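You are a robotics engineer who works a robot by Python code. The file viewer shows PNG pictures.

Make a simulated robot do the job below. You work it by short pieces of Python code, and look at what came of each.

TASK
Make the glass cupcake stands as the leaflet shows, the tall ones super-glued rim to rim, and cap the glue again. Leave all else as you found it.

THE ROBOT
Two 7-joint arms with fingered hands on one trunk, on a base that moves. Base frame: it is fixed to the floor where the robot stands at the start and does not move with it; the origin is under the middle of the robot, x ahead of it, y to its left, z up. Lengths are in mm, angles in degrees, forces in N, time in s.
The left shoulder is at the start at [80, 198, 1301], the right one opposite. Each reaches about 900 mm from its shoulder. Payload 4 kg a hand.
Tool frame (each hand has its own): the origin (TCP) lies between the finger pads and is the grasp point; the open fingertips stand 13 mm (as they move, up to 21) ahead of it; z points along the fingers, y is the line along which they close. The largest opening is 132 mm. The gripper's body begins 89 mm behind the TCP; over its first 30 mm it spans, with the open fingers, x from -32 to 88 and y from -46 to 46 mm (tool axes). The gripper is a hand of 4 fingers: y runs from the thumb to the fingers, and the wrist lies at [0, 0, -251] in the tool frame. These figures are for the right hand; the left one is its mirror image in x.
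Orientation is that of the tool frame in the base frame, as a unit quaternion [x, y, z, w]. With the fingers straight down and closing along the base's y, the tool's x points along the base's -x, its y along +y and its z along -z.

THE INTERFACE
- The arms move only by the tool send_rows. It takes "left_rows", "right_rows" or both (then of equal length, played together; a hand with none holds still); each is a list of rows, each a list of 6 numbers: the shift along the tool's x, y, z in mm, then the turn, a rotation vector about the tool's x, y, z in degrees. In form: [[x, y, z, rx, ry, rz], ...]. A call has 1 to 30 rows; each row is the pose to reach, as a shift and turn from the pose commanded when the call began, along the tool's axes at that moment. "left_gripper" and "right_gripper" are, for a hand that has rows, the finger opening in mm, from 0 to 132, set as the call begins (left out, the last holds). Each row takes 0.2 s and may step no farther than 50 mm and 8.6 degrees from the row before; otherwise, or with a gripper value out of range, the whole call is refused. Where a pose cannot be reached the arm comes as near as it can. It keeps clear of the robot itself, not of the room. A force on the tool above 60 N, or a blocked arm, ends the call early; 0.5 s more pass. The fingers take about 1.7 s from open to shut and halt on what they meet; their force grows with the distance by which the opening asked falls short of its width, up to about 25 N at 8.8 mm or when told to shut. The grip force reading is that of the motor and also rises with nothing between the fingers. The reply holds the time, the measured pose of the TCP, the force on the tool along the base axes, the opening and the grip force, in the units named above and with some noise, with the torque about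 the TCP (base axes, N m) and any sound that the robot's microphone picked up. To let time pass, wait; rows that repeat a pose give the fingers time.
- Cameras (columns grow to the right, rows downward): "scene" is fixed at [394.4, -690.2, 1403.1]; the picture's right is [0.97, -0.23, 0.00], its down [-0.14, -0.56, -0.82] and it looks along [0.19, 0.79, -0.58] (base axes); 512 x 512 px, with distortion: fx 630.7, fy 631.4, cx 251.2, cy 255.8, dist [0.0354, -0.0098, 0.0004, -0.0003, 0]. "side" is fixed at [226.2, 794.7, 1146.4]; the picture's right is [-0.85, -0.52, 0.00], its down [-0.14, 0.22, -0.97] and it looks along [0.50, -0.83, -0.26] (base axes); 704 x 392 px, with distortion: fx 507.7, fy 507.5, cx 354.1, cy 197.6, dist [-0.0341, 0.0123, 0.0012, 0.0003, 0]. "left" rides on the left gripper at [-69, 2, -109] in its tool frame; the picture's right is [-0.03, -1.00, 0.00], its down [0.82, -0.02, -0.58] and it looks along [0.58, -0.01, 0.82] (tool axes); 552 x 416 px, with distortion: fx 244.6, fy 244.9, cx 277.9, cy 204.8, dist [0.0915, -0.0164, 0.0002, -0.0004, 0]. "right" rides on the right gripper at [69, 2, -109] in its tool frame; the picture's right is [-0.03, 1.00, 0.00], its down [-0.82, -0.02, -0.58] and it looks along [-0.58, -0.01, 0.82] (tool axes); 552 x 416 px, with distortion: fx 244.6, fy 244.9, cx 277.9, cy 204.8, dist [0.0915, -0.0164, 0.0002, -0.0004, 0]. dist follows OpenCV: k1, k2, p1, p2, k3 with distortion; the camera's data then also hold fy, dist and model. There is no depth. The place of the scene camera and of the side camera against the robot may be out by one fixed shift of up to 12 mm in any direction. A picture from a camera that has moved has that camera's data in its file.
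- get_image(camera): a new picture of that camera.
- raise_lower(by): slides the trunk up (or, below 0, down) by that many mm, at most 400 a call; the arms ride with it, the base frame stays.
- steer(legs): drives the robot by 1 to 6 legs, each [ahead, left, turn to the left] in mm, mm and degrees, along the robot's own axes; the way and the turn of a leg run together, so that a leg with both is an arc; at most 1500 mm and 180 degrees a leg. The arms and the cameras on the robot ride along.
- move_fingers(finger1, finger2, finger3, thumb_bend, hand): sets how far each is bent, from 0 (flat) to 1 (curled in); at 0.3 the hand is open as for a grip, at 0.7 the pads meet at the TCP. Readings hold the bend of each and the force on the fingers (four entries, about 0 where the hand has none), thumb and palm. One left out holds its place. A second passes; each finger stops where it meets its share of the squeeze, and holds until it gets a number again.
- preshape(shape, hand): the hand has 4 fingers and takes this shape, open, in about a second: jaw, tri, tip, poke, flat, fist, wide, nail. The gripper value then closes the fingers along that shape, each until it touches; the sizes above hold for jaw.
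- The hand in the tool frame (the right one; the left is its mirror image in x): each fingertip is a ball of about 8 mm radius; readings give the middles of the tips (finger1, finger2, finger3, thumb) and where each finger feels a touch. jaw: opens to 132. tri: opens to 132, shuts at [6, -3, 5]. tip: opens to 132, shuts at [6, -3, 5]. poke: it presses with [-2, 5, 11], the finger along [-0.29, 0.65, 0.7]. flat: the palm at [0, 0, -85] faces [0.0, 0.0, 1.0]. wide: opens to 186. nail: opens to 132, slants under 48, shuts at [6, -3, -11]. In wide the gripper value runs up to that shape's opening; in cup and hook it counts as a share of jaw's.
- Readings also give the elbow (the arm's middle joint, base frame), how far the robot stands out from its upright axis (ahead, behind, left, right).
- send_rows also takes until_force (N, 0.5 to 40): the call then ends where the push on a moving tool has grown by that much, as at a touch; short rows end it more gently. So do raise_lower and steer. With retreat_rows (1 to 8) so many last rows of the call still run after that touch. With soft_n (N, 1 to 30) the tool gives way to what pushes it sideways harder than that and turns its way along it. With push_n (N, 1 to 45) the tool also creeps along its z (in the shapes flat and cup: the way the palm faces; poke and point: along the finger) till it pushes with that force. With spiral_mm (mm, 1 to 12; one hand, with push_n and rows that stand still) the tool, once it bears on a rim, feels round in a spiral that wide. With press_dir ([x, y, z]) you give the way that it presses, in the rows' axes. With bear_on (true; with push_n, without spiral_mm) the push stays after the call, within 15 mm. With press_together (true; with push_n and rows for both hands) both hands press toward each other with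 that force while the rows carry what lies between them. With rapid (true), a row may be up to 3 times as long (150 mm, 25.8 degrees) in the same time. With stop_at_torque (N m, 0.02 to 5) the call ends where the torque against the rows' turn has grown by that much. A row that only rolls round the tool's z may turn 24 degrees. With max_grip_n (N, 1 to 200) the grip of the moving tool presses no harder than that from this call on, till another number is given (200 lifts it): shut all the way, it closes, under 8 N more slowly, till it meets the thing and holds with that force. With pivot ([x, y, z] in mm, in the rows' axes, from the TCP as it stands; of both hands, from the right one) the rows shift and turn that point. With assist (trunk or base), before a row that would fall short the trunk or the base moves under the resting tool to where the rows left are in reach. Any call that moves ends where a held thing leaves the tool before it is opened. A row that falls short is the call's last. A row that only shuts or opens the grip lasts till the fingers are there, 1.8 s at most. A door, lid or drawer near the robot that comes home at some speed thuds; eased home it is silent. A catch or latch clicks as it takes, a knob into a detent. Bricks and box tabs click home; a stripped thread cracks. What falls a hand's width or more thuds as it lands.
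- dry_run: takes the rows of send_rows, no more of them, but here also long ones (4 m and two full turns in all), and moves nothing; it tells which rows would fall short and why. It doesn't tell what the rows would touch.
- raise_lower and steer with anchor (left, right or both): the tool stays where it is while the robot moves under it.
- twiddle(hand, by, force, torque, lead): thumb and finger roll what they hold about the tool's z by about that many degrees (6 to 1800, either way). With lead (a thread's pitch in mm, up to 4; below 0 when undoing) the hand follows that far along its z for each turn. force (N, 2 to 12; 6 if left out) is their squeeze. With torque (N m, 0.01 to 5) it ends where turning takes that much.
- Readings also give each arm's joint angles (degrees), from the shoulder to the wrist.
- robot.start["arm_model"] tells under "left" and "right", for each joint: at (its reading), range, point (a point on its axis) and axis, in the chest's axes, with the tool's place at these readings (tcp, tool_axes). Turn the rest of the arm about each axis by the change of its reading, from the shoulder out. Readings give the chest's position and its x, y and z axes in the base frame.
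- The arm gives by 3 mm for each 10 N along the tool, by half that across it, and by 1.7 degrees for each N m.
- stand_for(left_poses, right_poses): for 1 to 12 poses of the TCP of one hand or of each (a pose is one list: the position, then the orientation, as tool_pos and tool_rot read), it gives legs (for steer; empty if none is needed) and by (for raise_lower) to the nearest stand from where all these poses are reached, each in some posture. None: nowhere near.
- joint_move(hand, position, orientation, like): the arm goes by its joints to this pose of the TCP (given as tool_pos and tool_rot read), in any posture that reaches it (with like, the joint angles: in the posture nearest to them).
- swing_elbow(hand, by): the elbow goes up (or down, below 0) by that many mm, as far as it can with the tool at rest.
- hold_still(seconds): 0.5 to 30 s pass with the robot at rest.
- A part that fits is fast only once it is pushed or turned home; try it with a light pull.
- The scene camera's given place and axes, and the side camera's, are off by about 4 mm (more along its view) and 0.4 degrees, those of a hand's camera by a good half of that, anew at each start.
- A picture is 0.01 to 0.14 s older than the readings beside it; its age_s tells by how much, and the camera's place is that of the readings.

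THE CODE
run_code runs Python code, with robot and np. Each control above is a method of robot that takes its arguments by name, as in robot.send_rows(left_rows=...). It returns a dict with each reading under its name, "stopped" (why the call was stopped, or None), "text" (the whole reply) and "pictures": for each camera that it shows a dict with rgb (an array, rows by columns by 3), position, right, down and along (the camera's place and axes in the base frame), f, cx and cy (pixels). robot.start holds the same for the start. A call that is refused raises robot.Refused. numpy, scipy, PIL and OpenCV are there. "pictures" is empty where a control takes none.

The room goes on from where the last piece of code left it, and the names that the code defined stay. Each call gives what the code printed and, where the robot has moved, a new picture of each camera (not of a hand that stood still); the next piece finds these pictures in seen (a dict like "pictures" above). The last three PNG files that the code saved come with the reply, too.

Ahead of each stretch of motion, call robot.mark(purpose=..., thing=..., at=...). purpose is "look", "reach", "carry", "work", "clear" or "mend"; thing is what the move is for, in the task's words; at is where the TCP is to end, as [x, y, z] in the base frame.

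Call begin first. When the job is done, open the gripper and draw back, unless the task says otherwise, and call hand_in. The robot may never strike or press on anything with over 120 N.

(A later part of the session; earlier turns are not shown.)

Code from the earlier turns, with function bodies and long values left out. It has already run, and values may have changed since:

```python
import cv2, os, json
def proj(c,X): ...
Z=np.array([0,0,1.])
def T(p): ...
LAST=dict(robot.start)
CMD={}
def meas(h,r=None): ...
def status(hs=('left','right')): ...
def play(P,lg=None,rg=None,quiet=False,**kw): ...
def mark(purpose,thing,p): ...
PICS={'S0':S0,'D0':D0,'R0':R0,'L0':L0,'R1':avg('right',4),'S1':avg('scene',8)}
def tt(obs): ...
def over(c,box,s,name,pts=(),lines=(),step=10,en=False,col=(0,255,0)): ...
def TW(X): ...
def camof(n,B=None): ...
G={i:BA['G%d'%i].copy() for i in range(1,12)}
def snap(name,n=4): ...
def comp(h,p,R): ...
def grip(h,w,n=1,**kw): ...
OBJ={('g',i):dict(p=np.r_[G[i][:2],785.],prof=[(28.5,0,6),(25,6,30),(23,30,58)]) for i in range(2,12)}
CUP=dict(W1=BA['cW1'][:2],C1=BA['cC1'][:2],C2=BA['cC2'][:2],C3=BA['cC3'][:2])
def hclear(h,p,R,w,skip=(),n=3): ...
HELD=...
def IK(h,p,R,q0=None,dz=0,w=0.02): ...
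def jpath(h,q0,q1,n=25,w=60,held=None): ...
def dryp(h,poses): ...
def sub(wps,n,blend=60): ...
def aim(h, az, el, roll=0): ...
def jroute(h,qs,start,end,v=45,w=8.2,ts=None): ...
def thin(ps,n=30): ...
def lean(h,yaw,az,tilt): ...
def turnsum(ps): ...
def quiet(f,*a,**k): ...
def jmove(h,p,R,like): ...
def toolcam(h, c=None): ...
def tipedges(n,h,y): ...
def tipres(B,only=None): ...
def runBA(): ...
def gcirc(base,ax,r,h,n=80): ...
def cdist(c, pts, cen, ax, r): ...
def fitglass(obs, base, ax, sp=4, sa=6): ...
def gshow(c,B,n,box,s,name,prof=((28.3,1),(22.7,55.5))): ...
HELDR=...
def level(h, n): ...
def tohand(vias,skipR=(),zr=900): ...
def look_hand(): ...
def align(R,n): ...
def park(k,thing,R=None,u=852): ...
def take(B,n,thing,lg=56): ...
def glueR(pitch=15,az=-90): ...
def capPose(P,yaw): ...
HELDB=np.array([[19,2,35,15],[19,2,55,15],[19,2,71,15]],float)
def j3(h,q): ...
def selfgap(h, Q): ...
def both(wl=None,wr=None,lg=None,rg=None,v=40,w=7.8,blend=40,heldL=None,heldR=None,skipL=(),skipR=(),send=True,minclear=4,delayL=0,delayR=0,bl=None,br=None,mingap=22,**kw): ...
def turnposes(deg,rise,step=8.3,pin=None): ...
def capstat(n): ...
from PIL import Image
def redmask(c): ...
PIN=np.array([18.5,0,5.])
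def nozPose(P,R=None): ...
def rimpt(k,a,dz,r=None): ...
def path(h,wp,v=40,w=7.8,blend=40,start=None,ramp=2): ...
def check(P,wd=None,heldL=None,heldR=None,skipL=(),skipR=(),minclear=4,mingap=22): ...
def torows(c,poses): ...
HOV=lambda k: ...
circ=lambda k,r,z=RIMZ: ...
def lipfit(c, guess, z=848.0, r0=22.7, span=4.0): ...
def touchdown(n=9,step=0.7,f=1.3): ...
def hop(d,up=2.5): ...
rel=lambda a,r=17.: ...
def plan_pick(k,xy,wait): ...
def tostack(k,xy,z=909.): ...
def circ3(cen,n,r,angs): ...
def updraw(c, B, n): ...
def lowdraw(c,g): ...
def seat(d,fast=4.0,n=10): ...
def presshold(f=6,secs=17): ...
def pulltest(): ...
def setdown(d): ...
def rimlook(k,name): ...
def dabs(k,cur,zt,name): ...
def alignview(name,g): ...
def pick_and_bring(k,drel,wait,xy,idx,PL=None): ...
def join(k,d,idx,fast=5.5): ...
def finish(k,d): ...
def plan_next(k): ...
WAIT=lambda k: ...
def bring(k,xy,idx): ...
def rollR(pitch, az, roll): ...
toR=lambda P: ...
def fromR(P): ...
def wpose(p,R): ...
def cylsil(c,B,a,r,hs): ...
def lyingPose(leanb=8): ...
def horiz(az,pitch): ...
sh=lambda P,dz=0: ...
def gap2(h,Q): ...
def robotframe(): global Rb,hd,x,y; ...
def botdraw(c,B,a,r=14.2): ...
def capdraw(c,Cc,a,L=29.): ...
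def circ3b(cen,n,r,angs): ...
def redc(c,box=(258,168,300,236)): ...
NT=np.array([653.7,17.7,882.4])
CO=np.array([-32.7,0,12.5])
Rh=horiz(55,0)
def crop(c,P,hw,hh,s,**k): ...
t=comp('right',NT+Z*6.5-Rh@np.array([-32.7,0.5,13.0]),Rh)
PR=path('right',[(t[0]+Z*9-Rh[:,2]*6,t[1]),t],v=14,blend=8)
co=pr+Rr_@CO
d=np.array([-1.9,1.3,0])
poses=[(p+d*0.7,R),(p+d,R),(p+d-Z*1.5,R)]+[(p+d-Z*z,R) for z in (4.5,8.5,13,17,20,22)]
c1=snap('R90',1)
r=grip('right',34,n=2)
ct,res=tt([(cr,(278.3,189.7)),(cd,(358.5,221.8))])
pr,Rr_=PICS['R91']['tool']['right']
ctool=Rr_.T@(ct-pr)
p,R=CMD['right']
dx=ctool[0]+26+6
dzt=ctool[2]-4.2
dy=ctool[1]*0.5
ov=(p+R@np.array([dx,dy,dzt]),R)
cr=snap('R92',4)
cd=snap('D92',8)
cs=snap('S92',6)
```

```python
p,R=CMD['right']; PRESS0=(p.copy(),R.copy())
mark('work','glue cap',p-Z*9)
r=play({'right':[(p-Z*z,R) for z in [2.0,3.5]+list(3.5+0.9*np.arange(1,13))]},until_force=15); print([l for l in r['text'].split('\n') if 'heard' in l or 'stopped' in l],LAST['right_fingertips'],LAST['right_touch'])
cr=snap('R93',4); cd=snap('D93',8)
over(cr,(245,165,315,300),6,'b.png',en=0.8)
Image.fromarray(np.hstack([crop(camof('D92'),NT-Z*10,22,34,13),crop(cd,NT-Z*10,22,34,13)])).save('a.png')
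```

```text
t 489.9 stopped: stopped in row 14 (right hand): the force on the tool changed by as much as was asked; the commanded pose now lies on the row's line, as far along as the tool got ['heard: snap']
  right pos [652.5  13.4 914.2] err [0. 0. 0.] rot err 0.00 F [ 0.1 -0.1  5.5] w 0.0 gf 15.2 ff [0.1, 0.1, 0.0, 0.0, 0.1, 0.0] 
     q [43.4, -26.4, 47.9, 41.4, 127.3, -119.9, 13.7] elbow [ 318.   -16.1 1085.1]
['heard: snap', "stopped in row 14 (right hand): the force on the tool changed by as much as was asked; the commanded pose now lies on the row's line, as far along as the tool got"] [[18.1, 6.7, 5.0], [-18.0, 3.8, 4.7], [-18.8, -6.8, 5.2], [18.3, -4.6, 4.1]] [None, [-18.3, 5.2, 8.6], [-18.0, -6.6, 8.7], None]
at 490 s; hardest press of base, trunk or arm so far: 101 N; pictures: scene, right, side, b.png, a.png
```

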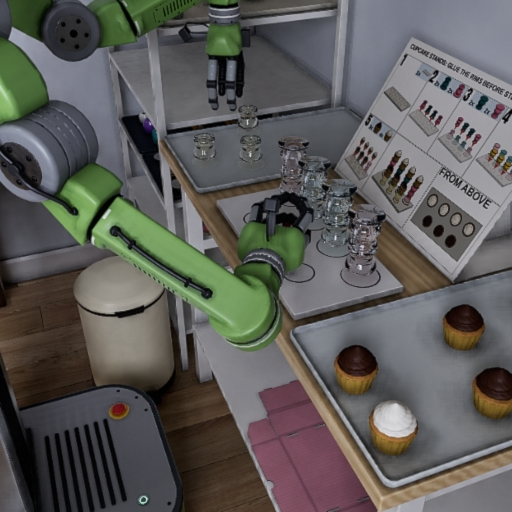

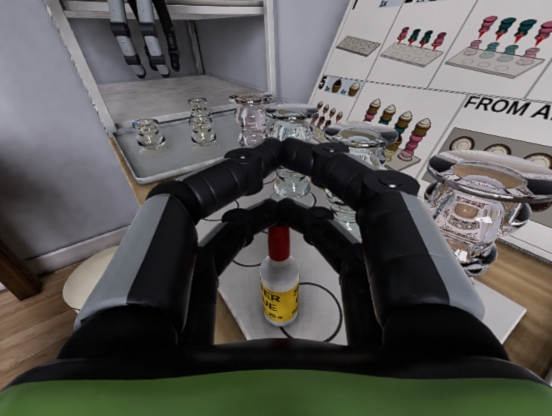

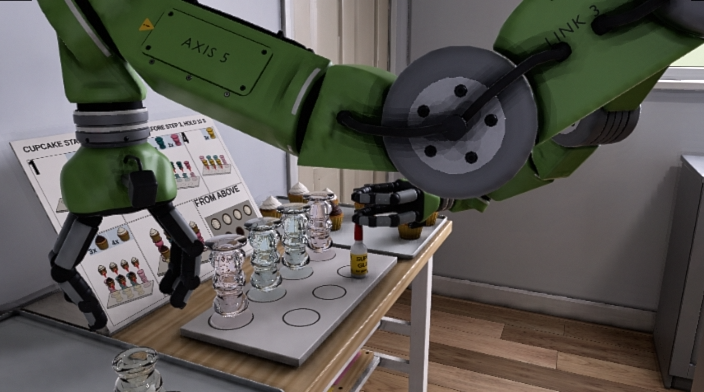

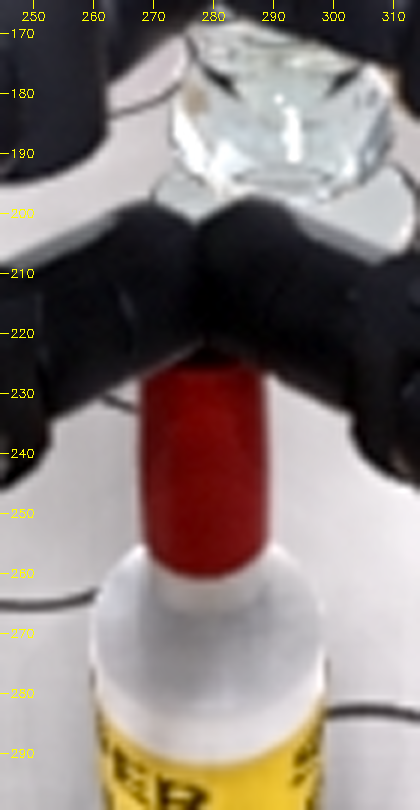

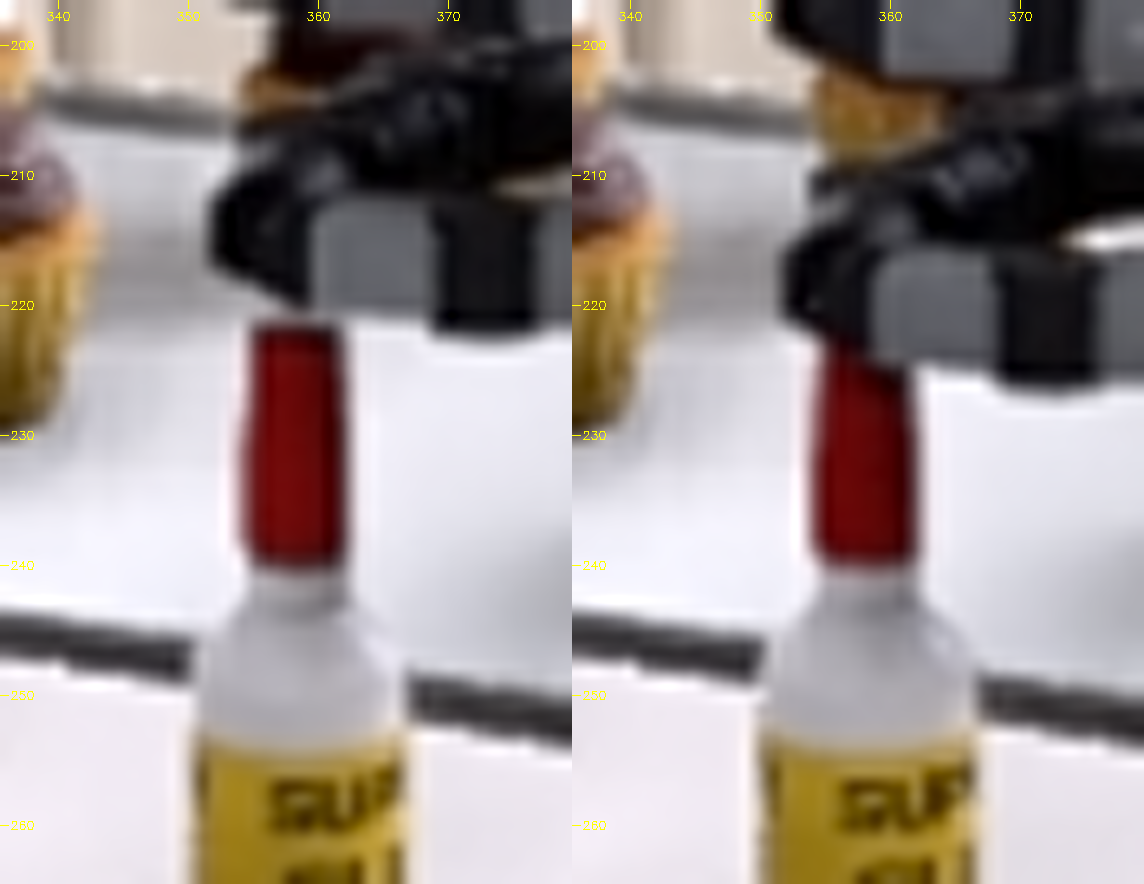

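```python
HOME=np.array([665.7,-164.6,785.])
Image.fromarray(np.hstack([crop(camof('D0'),HOME+Z*45,16,30,14),crop(cd,NT-Z*45,16,30,14),crop(camof('S35' if False else 'S3'),HOME+Z*45,16,30,14),crop(camof('S78'),NT-Z*45,16,30,14)])).save('a.png')
for nm,c,P_ in (('side-home',cd,HOME),('side-now',cd,NT),('scene-home',cs,HOME),('scene-now',cs,NT)):
    d=T(c['position'])-P_; print(nm,np.degrees(np.arctan2(d[1],d[0])))
```

```text
side-home 109.99669683235595
side-now 113.63161211837036
scene-home -121.49007970964817
scene-now -114.24559287901583
at 490 s; hardest press of base, trunk or arm so far: 101 N; pictures: a.png
```

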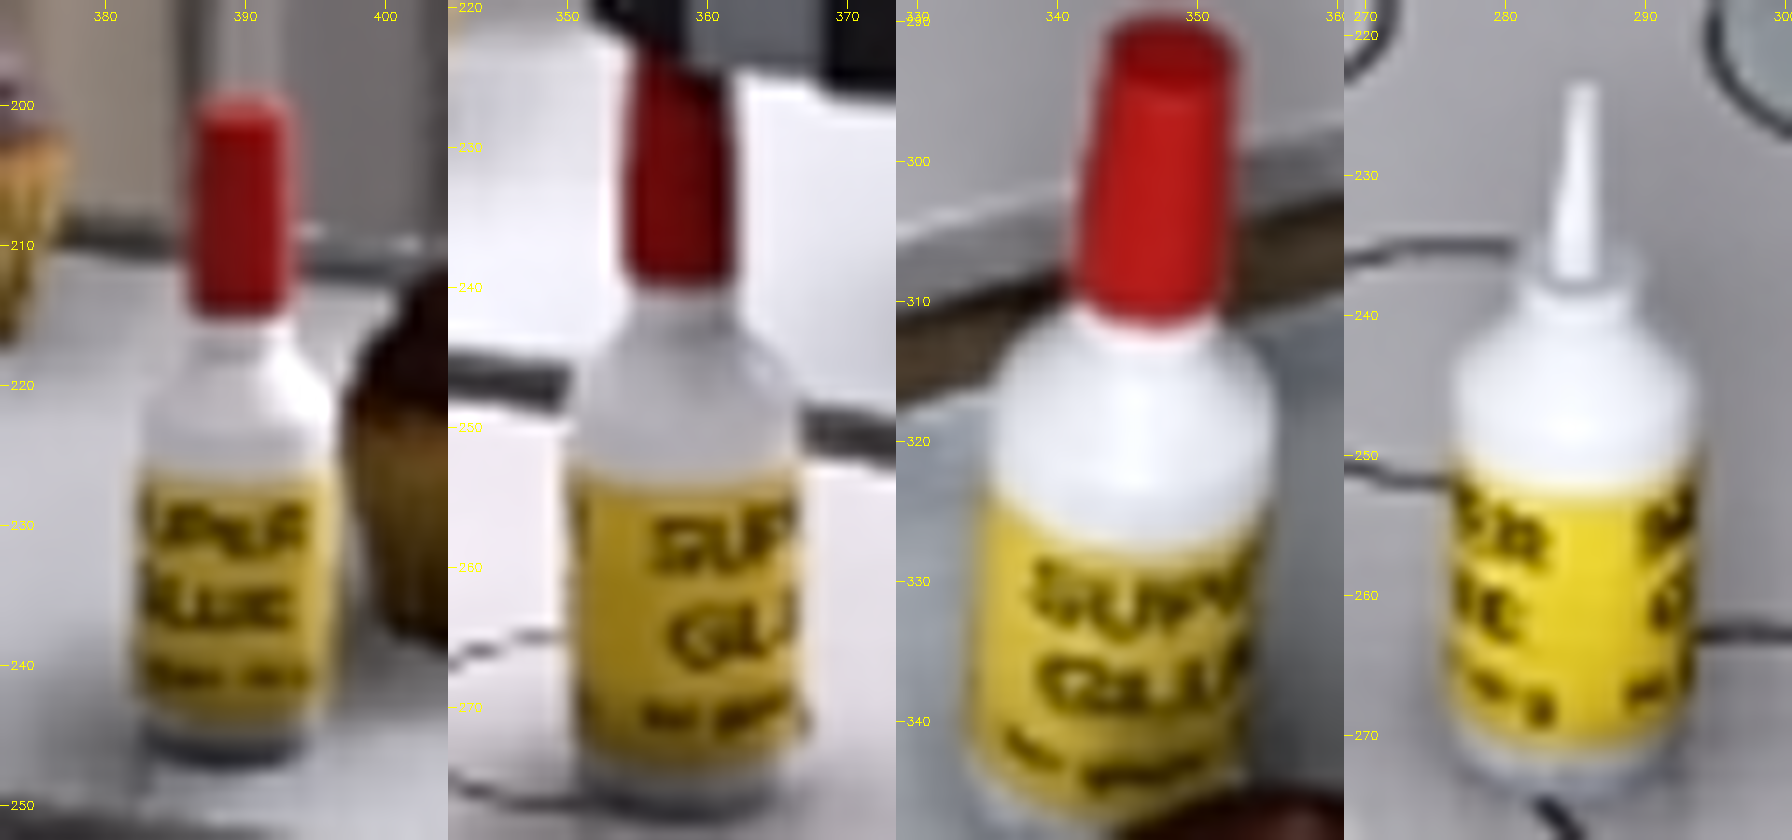

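```python
import inspect
print(OBJ)
print(HELD,HELDR,HELDB,PIN,HOME,CUP,G)
s=snap('S94');d=snap('D94');r=snap('R94')
Image.fromarray(cv2.resize(s['rgb'],None,fx=2,fy=2,interpolation=cv2.INTER_CUBIC)).save('s.png')
Image.fromarray(cv2.resize(d['rgb'],None,fx=2,fy=2,interpolation=cv2.INTER_CUBIC)).save('d.png')
Image.fromarray(cv2.resize(r['rgb'],None,fx=2,fy=2,interpolation=cv2.INTER_CUBIC)).save('r.png')
status()
```

```text
{('g', 2): {'p': array([653. , 462.7, 785. ]), 'prof': [(28.5, 0, 6), (25, 6, 30), (23, 30, 58)]}, ('g', 4): {'p': array([742.9, 415.7, 785. ]), 'prof': [(28.5, 0, 6), (25, 6, 30), (23, 30, 58)]}, ('g', 5): {'p': array([796.6, 574.6, 785. ]), 'prof': [(28.5, 0, 6), (25, 6, 30), (23, 30, 58)]}, ('g', 1): {'p': array([761.4, -38.4, 793. ]), 'prof': [(28.5, 0, 6), (25, 6, 116), (28.5, 113, 122)]}, ('c', 'W1'): {'p': array([ 639.3, -333.2,  785. ]), 'prof': [(29, 0, 45), (18, 45, 65)]}, ('c', 'C1'): {'p': array([ 643.8, -235.1,  785. ]), 'prof': [(29, 0, 45), (18, 45, 65)]}, ('c', 'C2'): {'p': array([ 824.2, -214.9,  785. ]), 'prof': [(29, 0, 45), (18, 45, 65)]}, ('c', 'C3'): {'p': array([ 788.1, -330.9,  785. ]), 'prof': [(29, 0, 45), (18, 45, 65)]}, ('c', 'W2'): {'p': array([ 965.5, -192.9,  785. ]), 'prof': [(29, 0, 45), (18, 45, 65)]}, ('c', 'W3'): {'p': array([ 977.7, -341.5,  785. ]), 'prof': [(29, 0, 45), (18, 45, 65)]}, ('c', 'W4'): {'p': array([ 883.2, -312.6,  785. ]), 'prof': [(29, 0, 45), (18, 45, 65)]}, ('g', 7): {'p': array([760.9,  51.4, 793. ]), 'prof': [(28.5, 0, 6), (25, 6, 116), (28.5, 113, 122)]}, ('g', 6): {'p': array([760.5, 141.3, 793. ]), 'prof': [(28.5, 0, 6), (25, 6, 116), (28.5, 113, 122)]}, ('g', 8): {'p': array([760.1, 231.3, 793. ]), 'prof': [(28.5, 0, 6), (25, 6, 116), (28.5, 113, 122)]}, ('b', 0): {'p': array([653.5,  17.7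, 793.5]), 'prof': [(14.5, 0, 52), (10, 52, 58), (7, 58, 66), (3.3, 66, 89)]}}
[[  0.   0.  45.  14.]
 [ 20.   0.  44.   9.]
 [-20.   0.  44.   9.]
 [  0.  20.  44.   9.]
 [  0. -20.  44.   9.]
 [ 14.  14.  44.   9.]
 [-14.  14.  44.   9.]
 [ 14. -14.  44.   9.]
 [-14. -14.  44.   9.]
 [  0.   0.  28.  25.]] [[  0.   0.  42.  12.]
 [ 14.   0.  42.   9.]
 [-14.   0.  42.   9.]
 [  0.  14.  42.   9.]
 [  0. -14.  42.   9.]
 [  0.   0.  16.  25.]
 [ 20.   0.  -4.   9.]
 [-20.   0.  -4.   9.]] [[19.  2. 35. 15.]
 [19.  2. 55. 15.]
 [19.  2. 71. 15.]] [18.5  0.   5. ] [ 665.7 -164.6  785. ] {'W1': array([ 639.3, -333.2]), 'C1': array([ 643.8, -235.1]), 'C2': array([ 824.2, -214.9]), 'C3': array([ 788.1, -330.9]), 'W2': array([ 965.5, -192.9]), 'W3': array([ 977.7, -341.5]), 'W4': array([ 883.2, -312.6])} {1: array([631.1, 372.4, 839.7]), 2: array([653. , 462.7, 839.6]), 3: array([707.9, 572. , 839.6]), 4: array([742.9, 415.7, 839.6]), 5: array([796.6, 574.6, 839.6]), 6: array([816.8, 497.4, 839.6]), 7: array([892.4, 542.8, 839.6]), 8: array([854.5, 390.9, 839.6]), 9: array([964.3, 420.8, 840. ]), 10: array([1033.2,  569.6,  839.6]), 11: array([1043.9,  402.9,  840. ])}
t 489.9 stopped: stopped in row 14 (right hand): the force on the tool changed by as much as was asked; the commanded pose now lies on the row's line, as far along as the tool got ['heard: snap']
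  left pos [700.9 440.1 934.2] err [ 1.  -0.3 -1. ] rot err 0.16 F [0.1 0.1 0.1] w 55.0 gf 0.1 ff [0.1, 0.2, 0.0, 0.0, 0.0, 0.1] 
     q [6.8, -12.2, 53.5, 69.3, 56.3, -143.2, -70.7] elbow [ 408.   404.9 1112.5]
  right pos [652.5  13.4 914.2] err [0. 0. 0.] rot err 0.00 F [ 0.1 -0.1  5.5] w 0.0 gf 15.2 ff [0.1, 0.1, 0.0, 0.0, 0.1, 0.0] 
     q [43.4, -26.4, 47.9, 41.4, 127.3, -119.9, 13.7] elbow [ 318.   -16.1 1085.1]
at 490 s; hardest press of base, trunk or arm so far: 101 N; pictures: s.png, d.png, r.png
```

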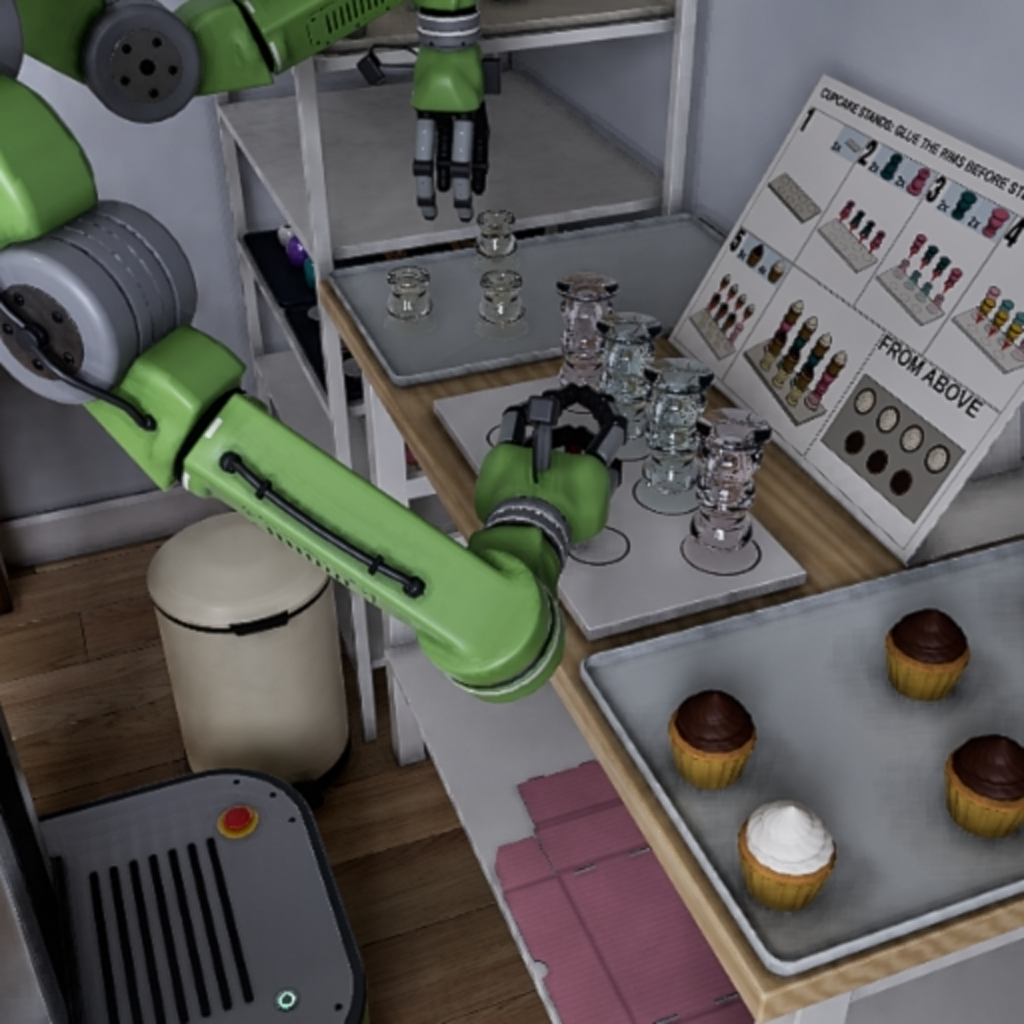

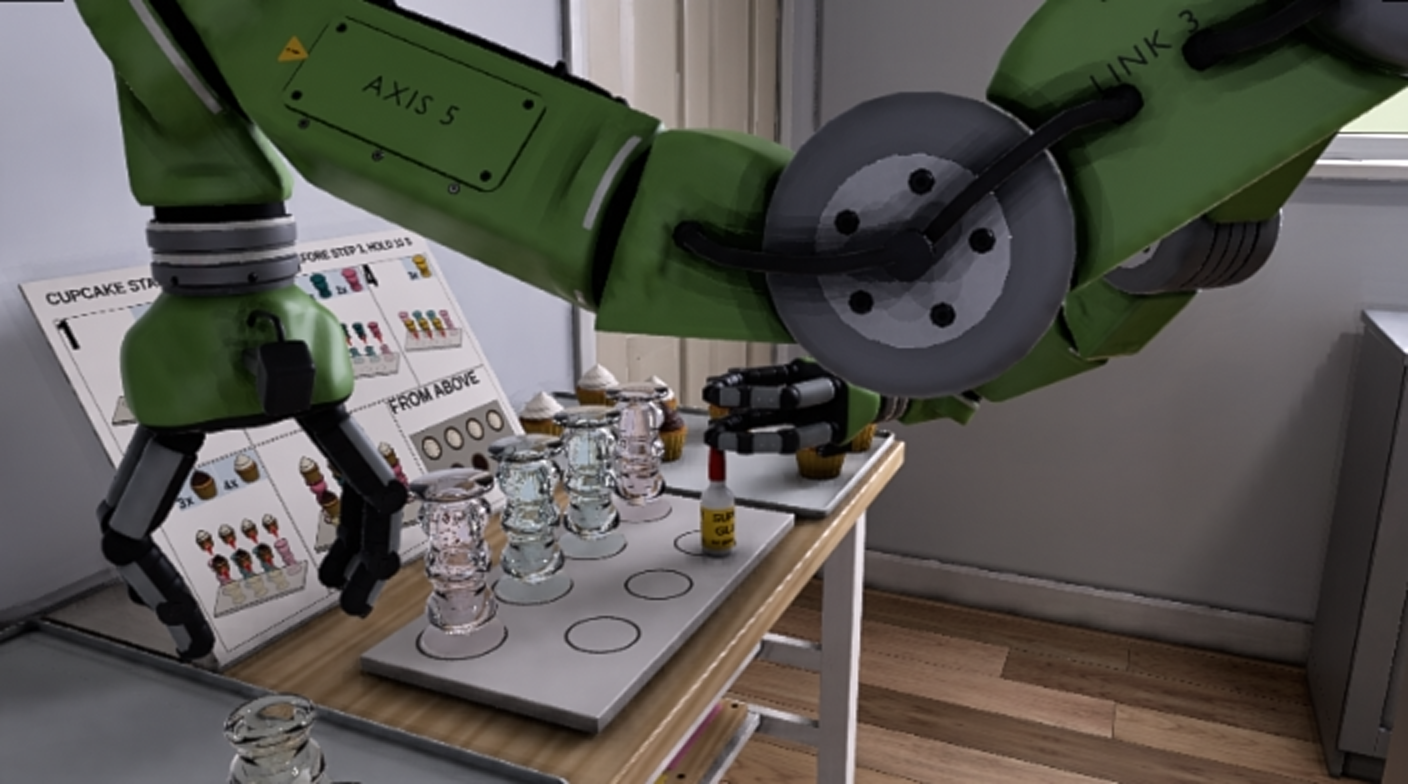

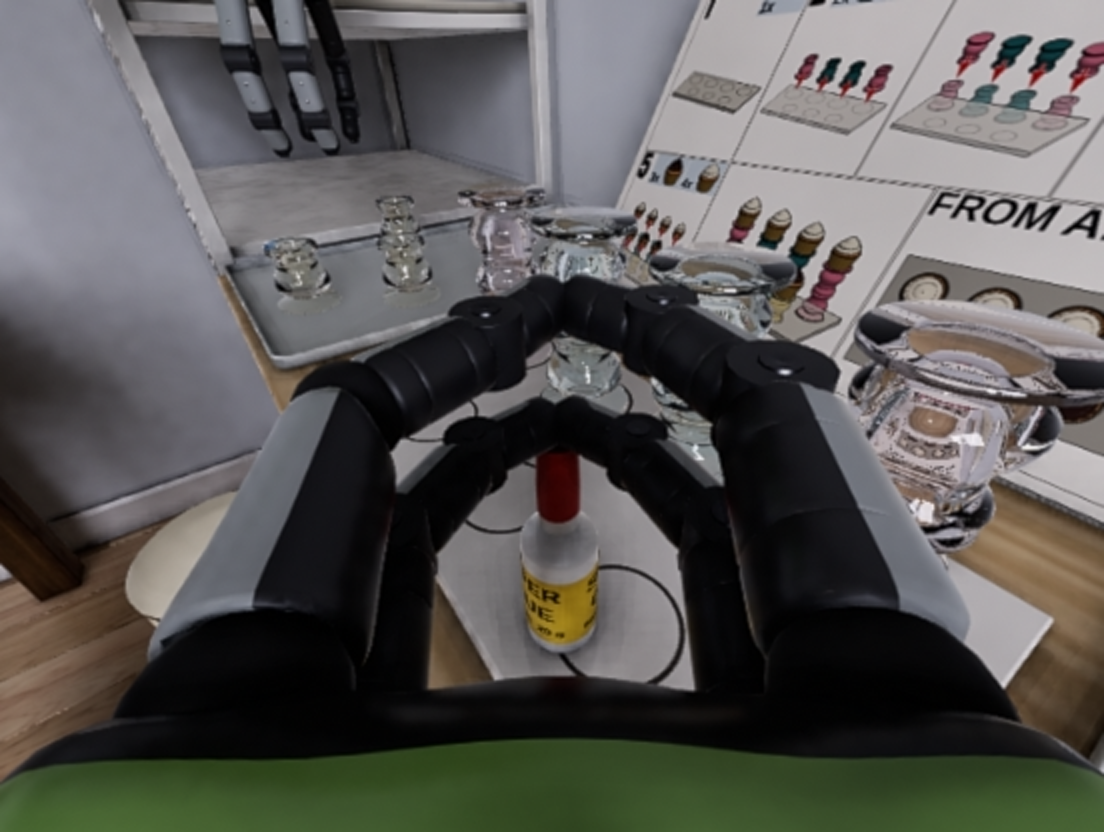

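```python
r=camof('R94'); d=camof('D94')
B=np.array([653.,18.5,793.5]); a=np.array([0,0,1.])
def capdraw(c,B): return cylsil(c,B,a,7.0,np.arange(67,95,2))+cylsil(c,B,a,14.2,np.arange(0,53,3))+[proj(c,TW(circ3(B+a*h,a,rr,np.arange(0,360,10)))) for h,rr in((0,14.2),(66.5,7))]
im1=over(r,(245,205,315,335),7,None,lines=capdraw(r,B),en=True)
im2=over(d,(335,215,385,285),13,None,lines=capdraw(d,B),en=True)
Image.fromarray(np.hstack([im1,im2])).save('a.png')
p,R=meas('right'); print(p,R,LAST['right_fingertips'])
print('pinch centre now',p+R@np.array([-18.,0,5]))
for az in (55,20,0,-10,-15):
    Rz=horiz(az,0); P=np.array([665.7,-164.6,865])-Rz@np.array([-18.,0,5])
    q,e,an=IK('right',P,Rz); print(az,np.round(q),e,an,selfgap('right',[q]),hclear('right',P,Rz,34,skip=[('b',0)]))
```

```text
[652.5  13.4 914.2] [[ 0.   0.8  0.6]
 [-0.  -0.6  0.8]
 [ 1.  -0.   0. ]] [[18.1, 6.7, 5.0], [-18.0, 3.8, 4.7], [-18.8, -6.8, 5.2], [18.3, -4.6, 4.1]]
pinch centre now [655.4  17.6 896.2]
55 [  61.   41.  -12.   19.  125. -138.    7.] 4.642577666489945 0.7162793910954603 [162.7] [(3.1, ('c', 'C1')), (18.8, ('c', 'W1')), (19.5, 'table')]
20 [  65.  -20.   41.   37.  125. -103.   -0.] 0.0028017397792922337 0.00032814445994392994 [84.6] [(3.0, ('c', 'C1')), (51.4, 'table'), (76.0, ('c', 'W1'))]
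0 [ 58. -37.  46.  47. 131. -75. -18.] 0.006228484408619101 0.0017675451785466995 [54.1] [(10.7, ('c', 'C1')), (56.0, 'table'), (90.4, ('c', 'W1'))]
-10 [ 48. -43.  48.  50. 143. -58. -34.] 0.014265662702824585 0.0035631869435691884 [31.] [(14.9, ('c', 'C1')), (54.6, 'table'), (98.8, ('g', 1))]
-15 [ 40. -46.  49.  49. 155. -51. -47.] 0.021897480891489907 0.00537554648856743 [17.] [(16.7, ('c', 'C1')), (53.0, 'table'), (95.9, ('g', 1))]
at 490 s; hardest press of base, trunk or arm so far: 101 N; pictures: a.png
```

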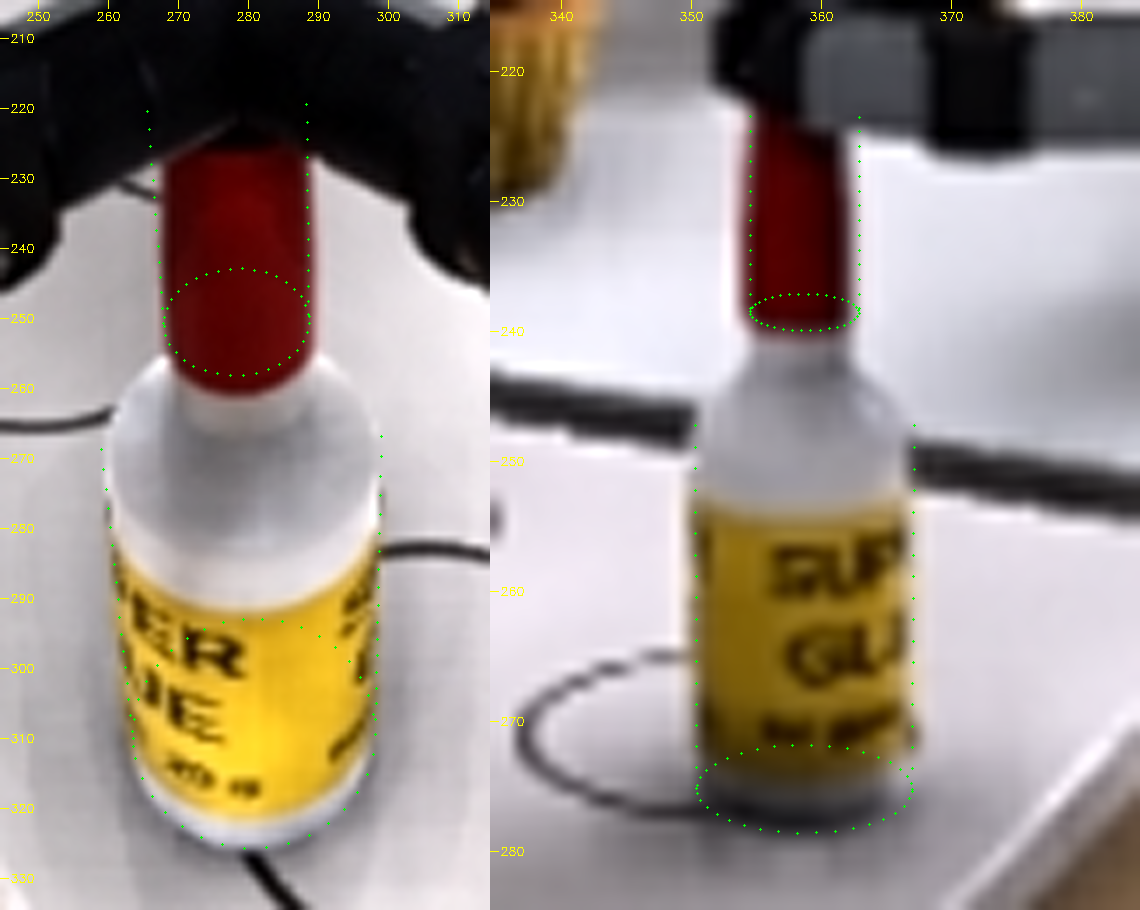

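```python
PL=np.array([-18.,0,5]); capxy=np.array([653.6,18.5])
Rz=horiz(55,0); tgt=np.r_[capxy,874.0]-Rz@PL; print(tgt)
mark('reach','glue',tgt)
p0,R0=CMD['right']
play({'right':[(p0+Z*2.5,R0),(p0+Z*4,R0)]})
a=comp('right',tgt,Rz); p1=CMD['right'][0]
mid=np.r_[a[0][:2],p1[2]]
poses=[((p1+mid)/2,a[1]),(mid-Z*1,a[1]),(mid-Z*7,a[1]),(mid-Z*16,a[1]),(a[0]+Z*3,a[1]),a]
play({'right':poses},rg=32,until_force=4)
r=snap('R95'); d=snap('D95')
B=np.array([653.3,18.5,793.5]); a=np.array([0,0,1.])
p,R=meas('right'); print('pinch centre',p+R@PL,'cap in tool',R.T@(np.r_[capxy,874]-p),LAST['right_fingertips'])
Image.fromarray(np.hstack([over(r,(225,175,335,305),7,None,lines=capdraw(r,B),en=True),over(d,(335,215,385,285),13,None,lines=capdraw(d,B),en=True)])).save('a.png')
```

```text
[650.7  14.4 892. ]
t 490.5 stopped: None []
  right pos [651.   13.6 914.6] err [-1.6  0.2 -3.6] rot err 0.19 F [0.7 0.7 0.8] w 0.0 gf 16.5 ff [0.0, 0.0, 0.0, 0.1, 0.0, 0.1] 
     q [43.4, -27.1, 48.4, 42.0, 127.2, -120.0, 14.1] elbow [ 319.4  -15.5 1086. ]
t 492.2 stopped: None []
  right pos [650.5  15.3 893.9] err [-1.9  1.1 -1.7] rot err 0.11 F [-0.5  0.5 -0.6] w 31.8 gf 0.1 ff [0.0, 0.0, 0.0, 0.0, 0.0, 0.0] 
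     q [43.3, -22.7, 43.7, 38.3, 126.8, -119.7, 9.7] elbow [ 326.7  -22.1 1079. ]
pinch centre [653.4  19.4 875.9] cap in tool [-19.9   0.7   4.4] [[18.0, 23.9, 5.8], [-19.0, 24.0, 5.4], [-18.4, -23.4, 4.8], [19.7, -24.3, 4.8]]
at 492 s; hardest press of base, trunk or arm so far: 101 N; pictures: scene, right, side, a.png
```

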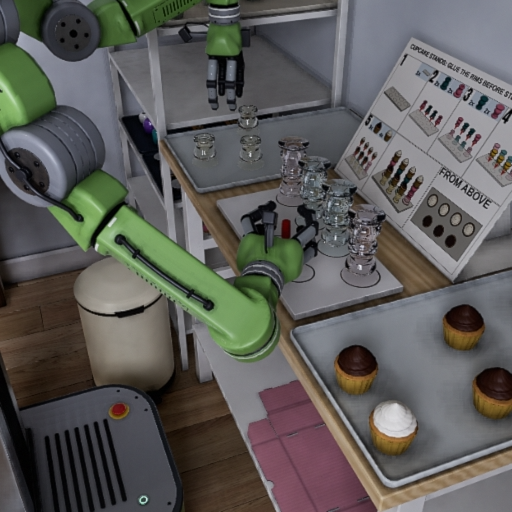

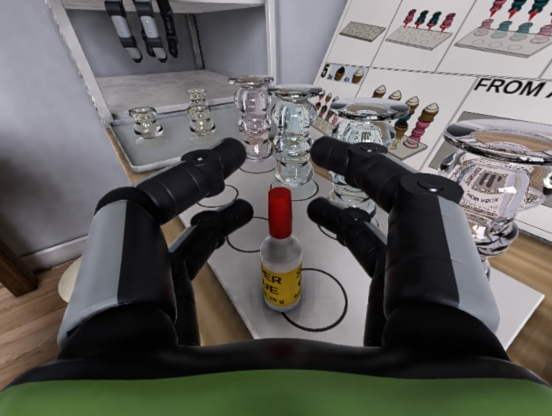

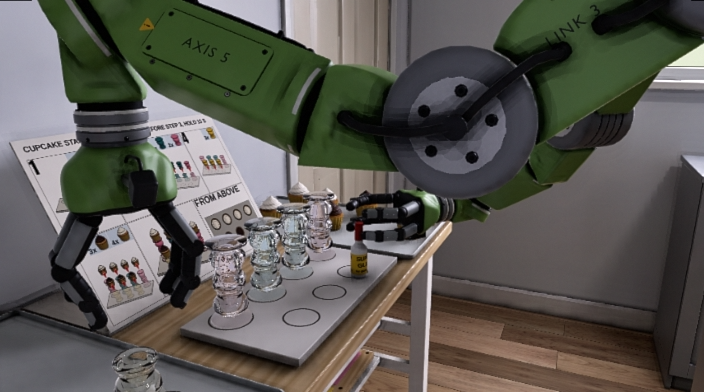

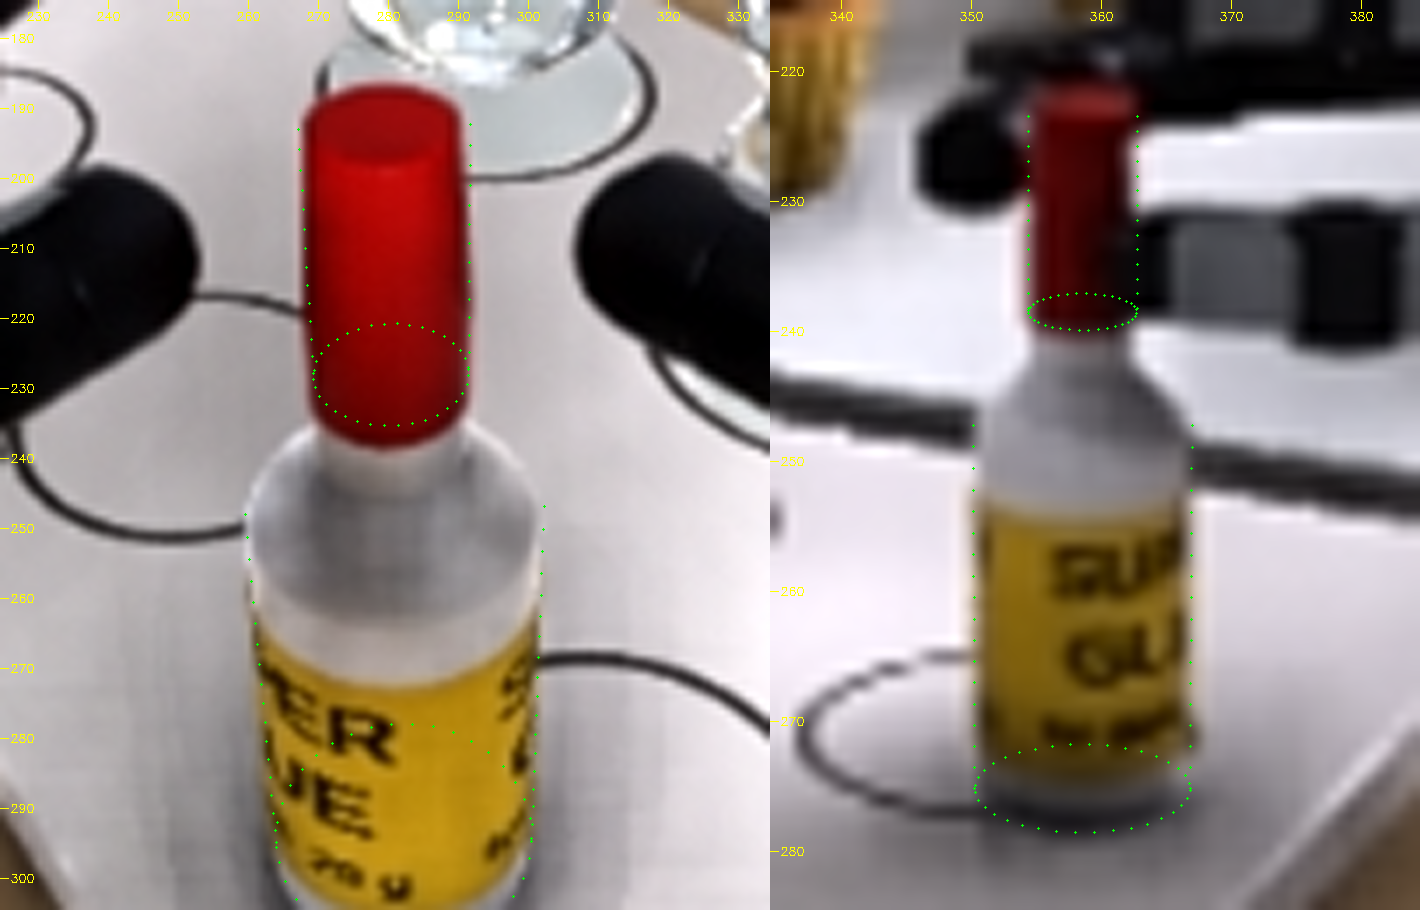

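```python
grip('right',0,n=1,max_grip_n=4); print(LAST['right_touch'])
r=snap('R96',2)
im0=over(r,(225,150,335,320),5,None,en=True)
ff=LAST['right_finger forces']
Image.fromarray(im0).save('a.png')
if min(ff[1],ff[2])>0.5:
    mark('carry','glue',np.array([665.7,-164.6,867.4])-horiz(-5,0)@PL)
    p0,R0=CMD['right']
    play({'right':[(p0+Z*3,R0),(p0+Z*7,R0)]}); print(LAST['right_touch'],LAST['right_fingertips'])
    r=snap('R97',2); d=snap('D97',2)
    Image.fromarray(np.hstack([im0,over(r,(225,150,335,320),5,None,en=True),over(d,(335,205,385,290),10,None,lines=capdraw(d,B),en=True)])).save('a.png')
```

```text
t 493.9 stopped: None []
  right pos [650.6  15.4 893.6] err [-1.7  1.2 -2. ] rot err 0.21 F [ 0.2 -0.5  0. ] w 4.0 gf 4.2 ff [0.1, 3.7, 3.9, 0.0, 0.0, 0.0] 
     q [43.3, -22.7, 43.7, 38.3, 126.7, -119.6, 9.5] elbow [ 326.   -23.5 1078.4]
   tips [[18.3, 4.4, 4.5], [-18.4, 12.9, 4.8], [-18.8, -12.6, 5.0], [19.3, -6.4, 3.8]]
[None, [-18.1, 7.2, 2.3], [-17.3, -8.0, 2.8], None]
t 494.8 stopped: None []
  right pos [650.5  14.9 901.4] err [-1.8  0.7 -1.2] rot err 0.18 F [-0.5  0.3  0.2] w 4.2 gf 4.0 ff [0.0, 3.9, 3.7, 0.1, 0.1, 0.0] 
     q [43.4, -24.2, 45.2, 39.6, 126.9, -119.7, 10.9] elbow [ 325.7  -20.3 1082.3]
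[None, [-17.5, 7.3, 2.9], [-17.4, -7.9, 1.8], None] [[18.2, 5.0, 4.4], [-18.0, 11.7, 5.1], [-18.8, -12.6, 5.0], [18.5, -7.9, 4.1]]
at 495 s; hardest press of base, trunk or arm so far: 101 N; pictures: scene, right, side, a.png
```

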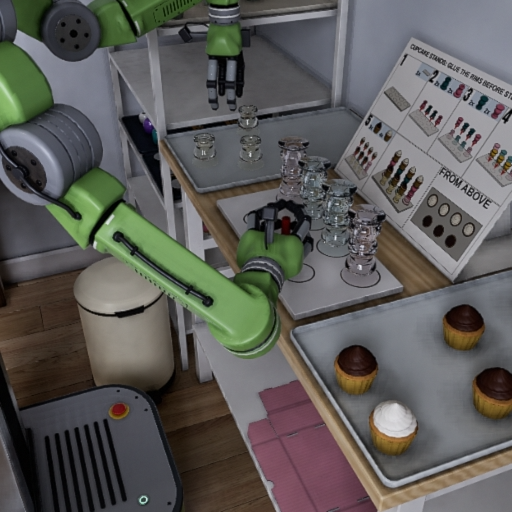

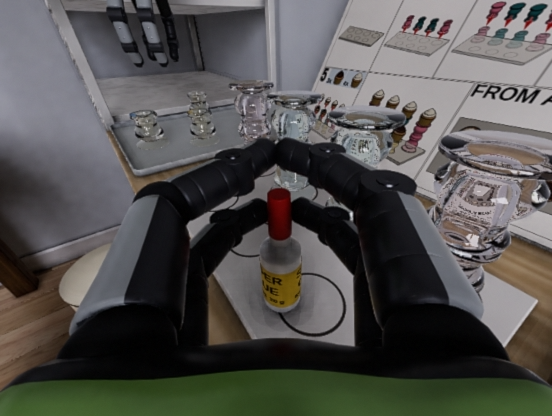

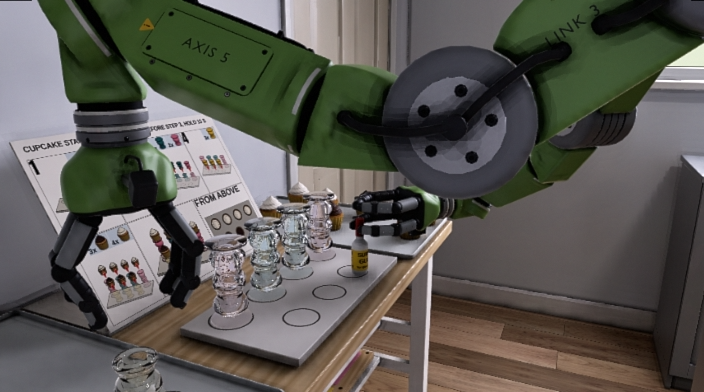

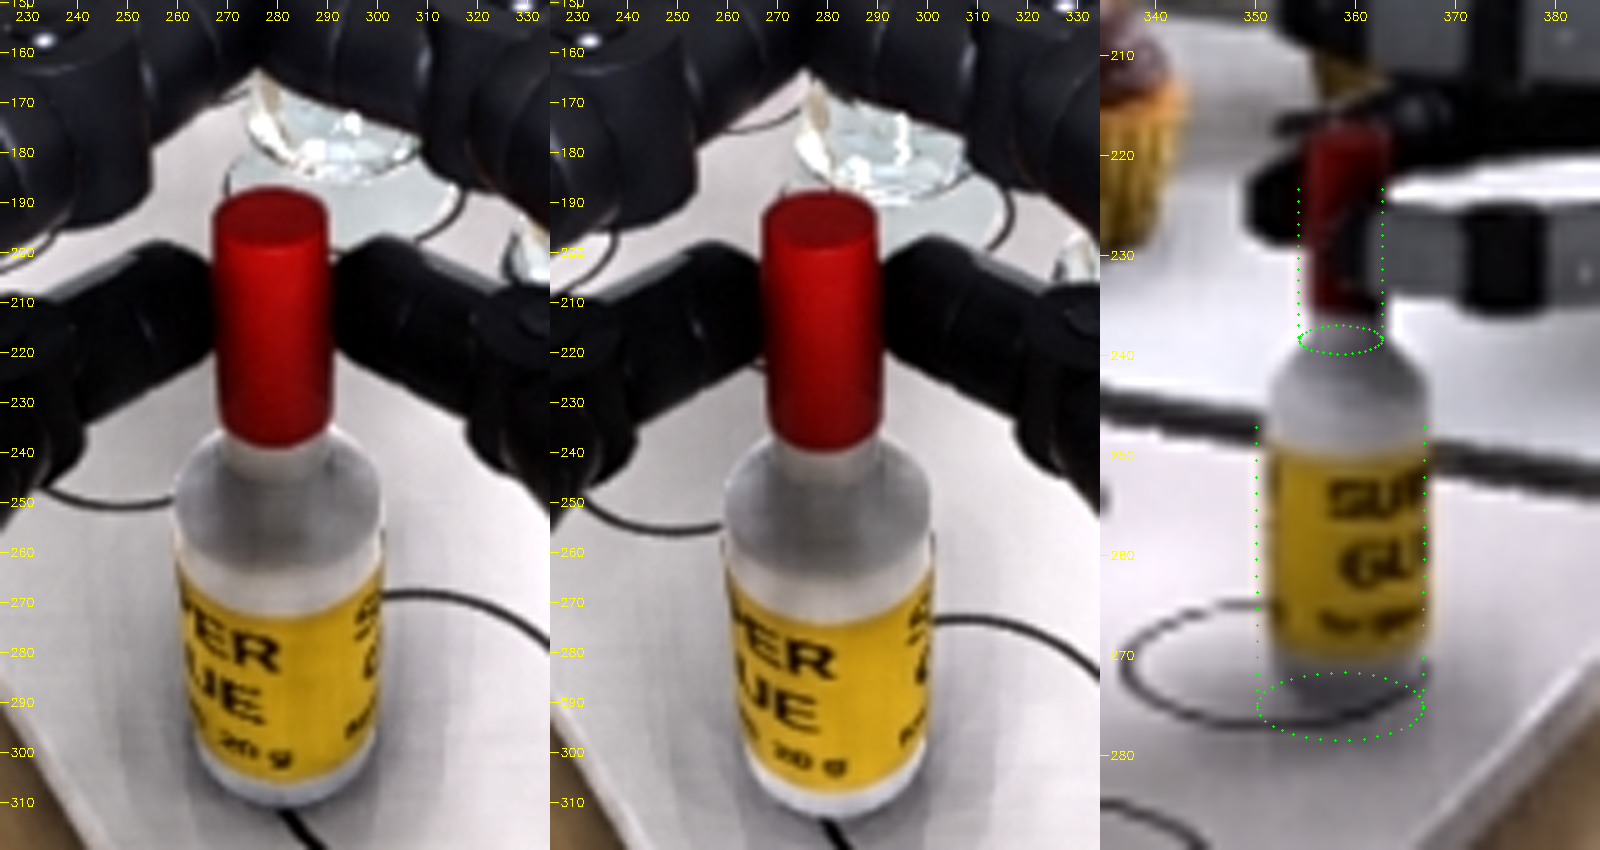

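```python
OBJ.pop(('b',0),None)
HELDH=np.array([[-18-h,0,4,rr] for h,rr in((30,14.5),(50,14.5),(68,14.5))],float)
Rh=horiz(-5,0); hp=lambda P,R:(np.array(P,float)-R@PL,R)
p0,R0=CMD['right']
w1=comp('right',*hp((653.5,12,893),horiz(53,0))); w2=comp('right',*hp((665.7,-160,893),Rh)); w3=comp('right',*hp((665.7,-164.6,873),Rh))
P={'right':path('right',[w1,w2,w3],v=25,w=6.5,blend=18)}
ok,_=check(P,wd={'right':12},heldR=HELDH,minclear=3)
if ok:
    play(P); print(LAST['right_touch'],LAST['right_fingertips'])
    if not LAST['stopped']:
        p,R=comp('right',*hp((665.7,-164.6,870.5),Rh))
        play({'right':[(p-Z*1.2*i,R) for i in range(7)]},until_force=1.8); print(LAST['right_touch'],LAST['right_fingertips'])
    r=snap('R98',2); s=snap('S98',2)
    B=np.array([665.7,-164.6,785]); a=np.array([0,0,1.])
    Image.fromarray(np.hstack([over(r,(225,150,335,320),5,None,en=True,lines=capdraw(r,B)),over(s,(300,295,385,380),10,None,lines=capdraw(s,B),en=True)])).save('a.png')
```

```text
right 12 rows [(5.7, 'table'), (23.1, ('c', 'C1')), (58.1, ('g', 1))] column gap 38 end q [ 53. -41.  45.  53. 134. -65. -23.]
hand to hand min 353.0 at row 0 end 494.0
['every row is in reach']
t 498.0 stopped: None []
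  right pos [ 660.6 -163.6  891.4] err [-1.9  1.3 -0.8] rot err 0.11 F [ 0.7 -0.5  0.1] w 4.1 gf 3.8 ff [0.0, 3.5, 3.5, 0.0, 0.0, 0.0] 
     q [53.3, -40.3, 43.0, 54.8, 133.9, -65.7, -22.8] elbow [ 263.4   50.6 1083. ]
[None, [-17.6, 6.6, 2.0], [-17.9, -8.0, 2.3], None] [[18.2, 5.0, 4.4], [-18.0, 11.7, 5.1], [-18.8, -12.6, 5.0], [18.5, -7.9, 4.1]]
t 500.3 stopped: stopped in row 7 (right hand): the force on the tool changed by as much as was asked; the commanded pose now lies on the row's line, as far along as the tool got []
  right pos [ 662.4 -162.9  882.9] err [0. 0. 0.] rot err 0.00 F [-0.4  0.1  1.2] w 4.1 gf 3.8 ff [0.1, 3.6, 3.4, 0.1, 0.1, 0.0] 
     q [53.0, -38.4, 41.3, 53.3, 135.0, -66.0, -24.2] elbow [ 269.4   43.8 1080.4]
[None, [-17.4, 6.5, 1.7], [-18.4, -8.4, 1.5], None] [[18.2, 5.0, 4.4], [-18.0, 11.7, 5.1], [-18.8, -12.6, 5.0], [18.5, -7.9, 4.1]]
at 500 s; hardest press of base, trunk or arm so far: 101 N; pictures: scene, right, side, a.png
```

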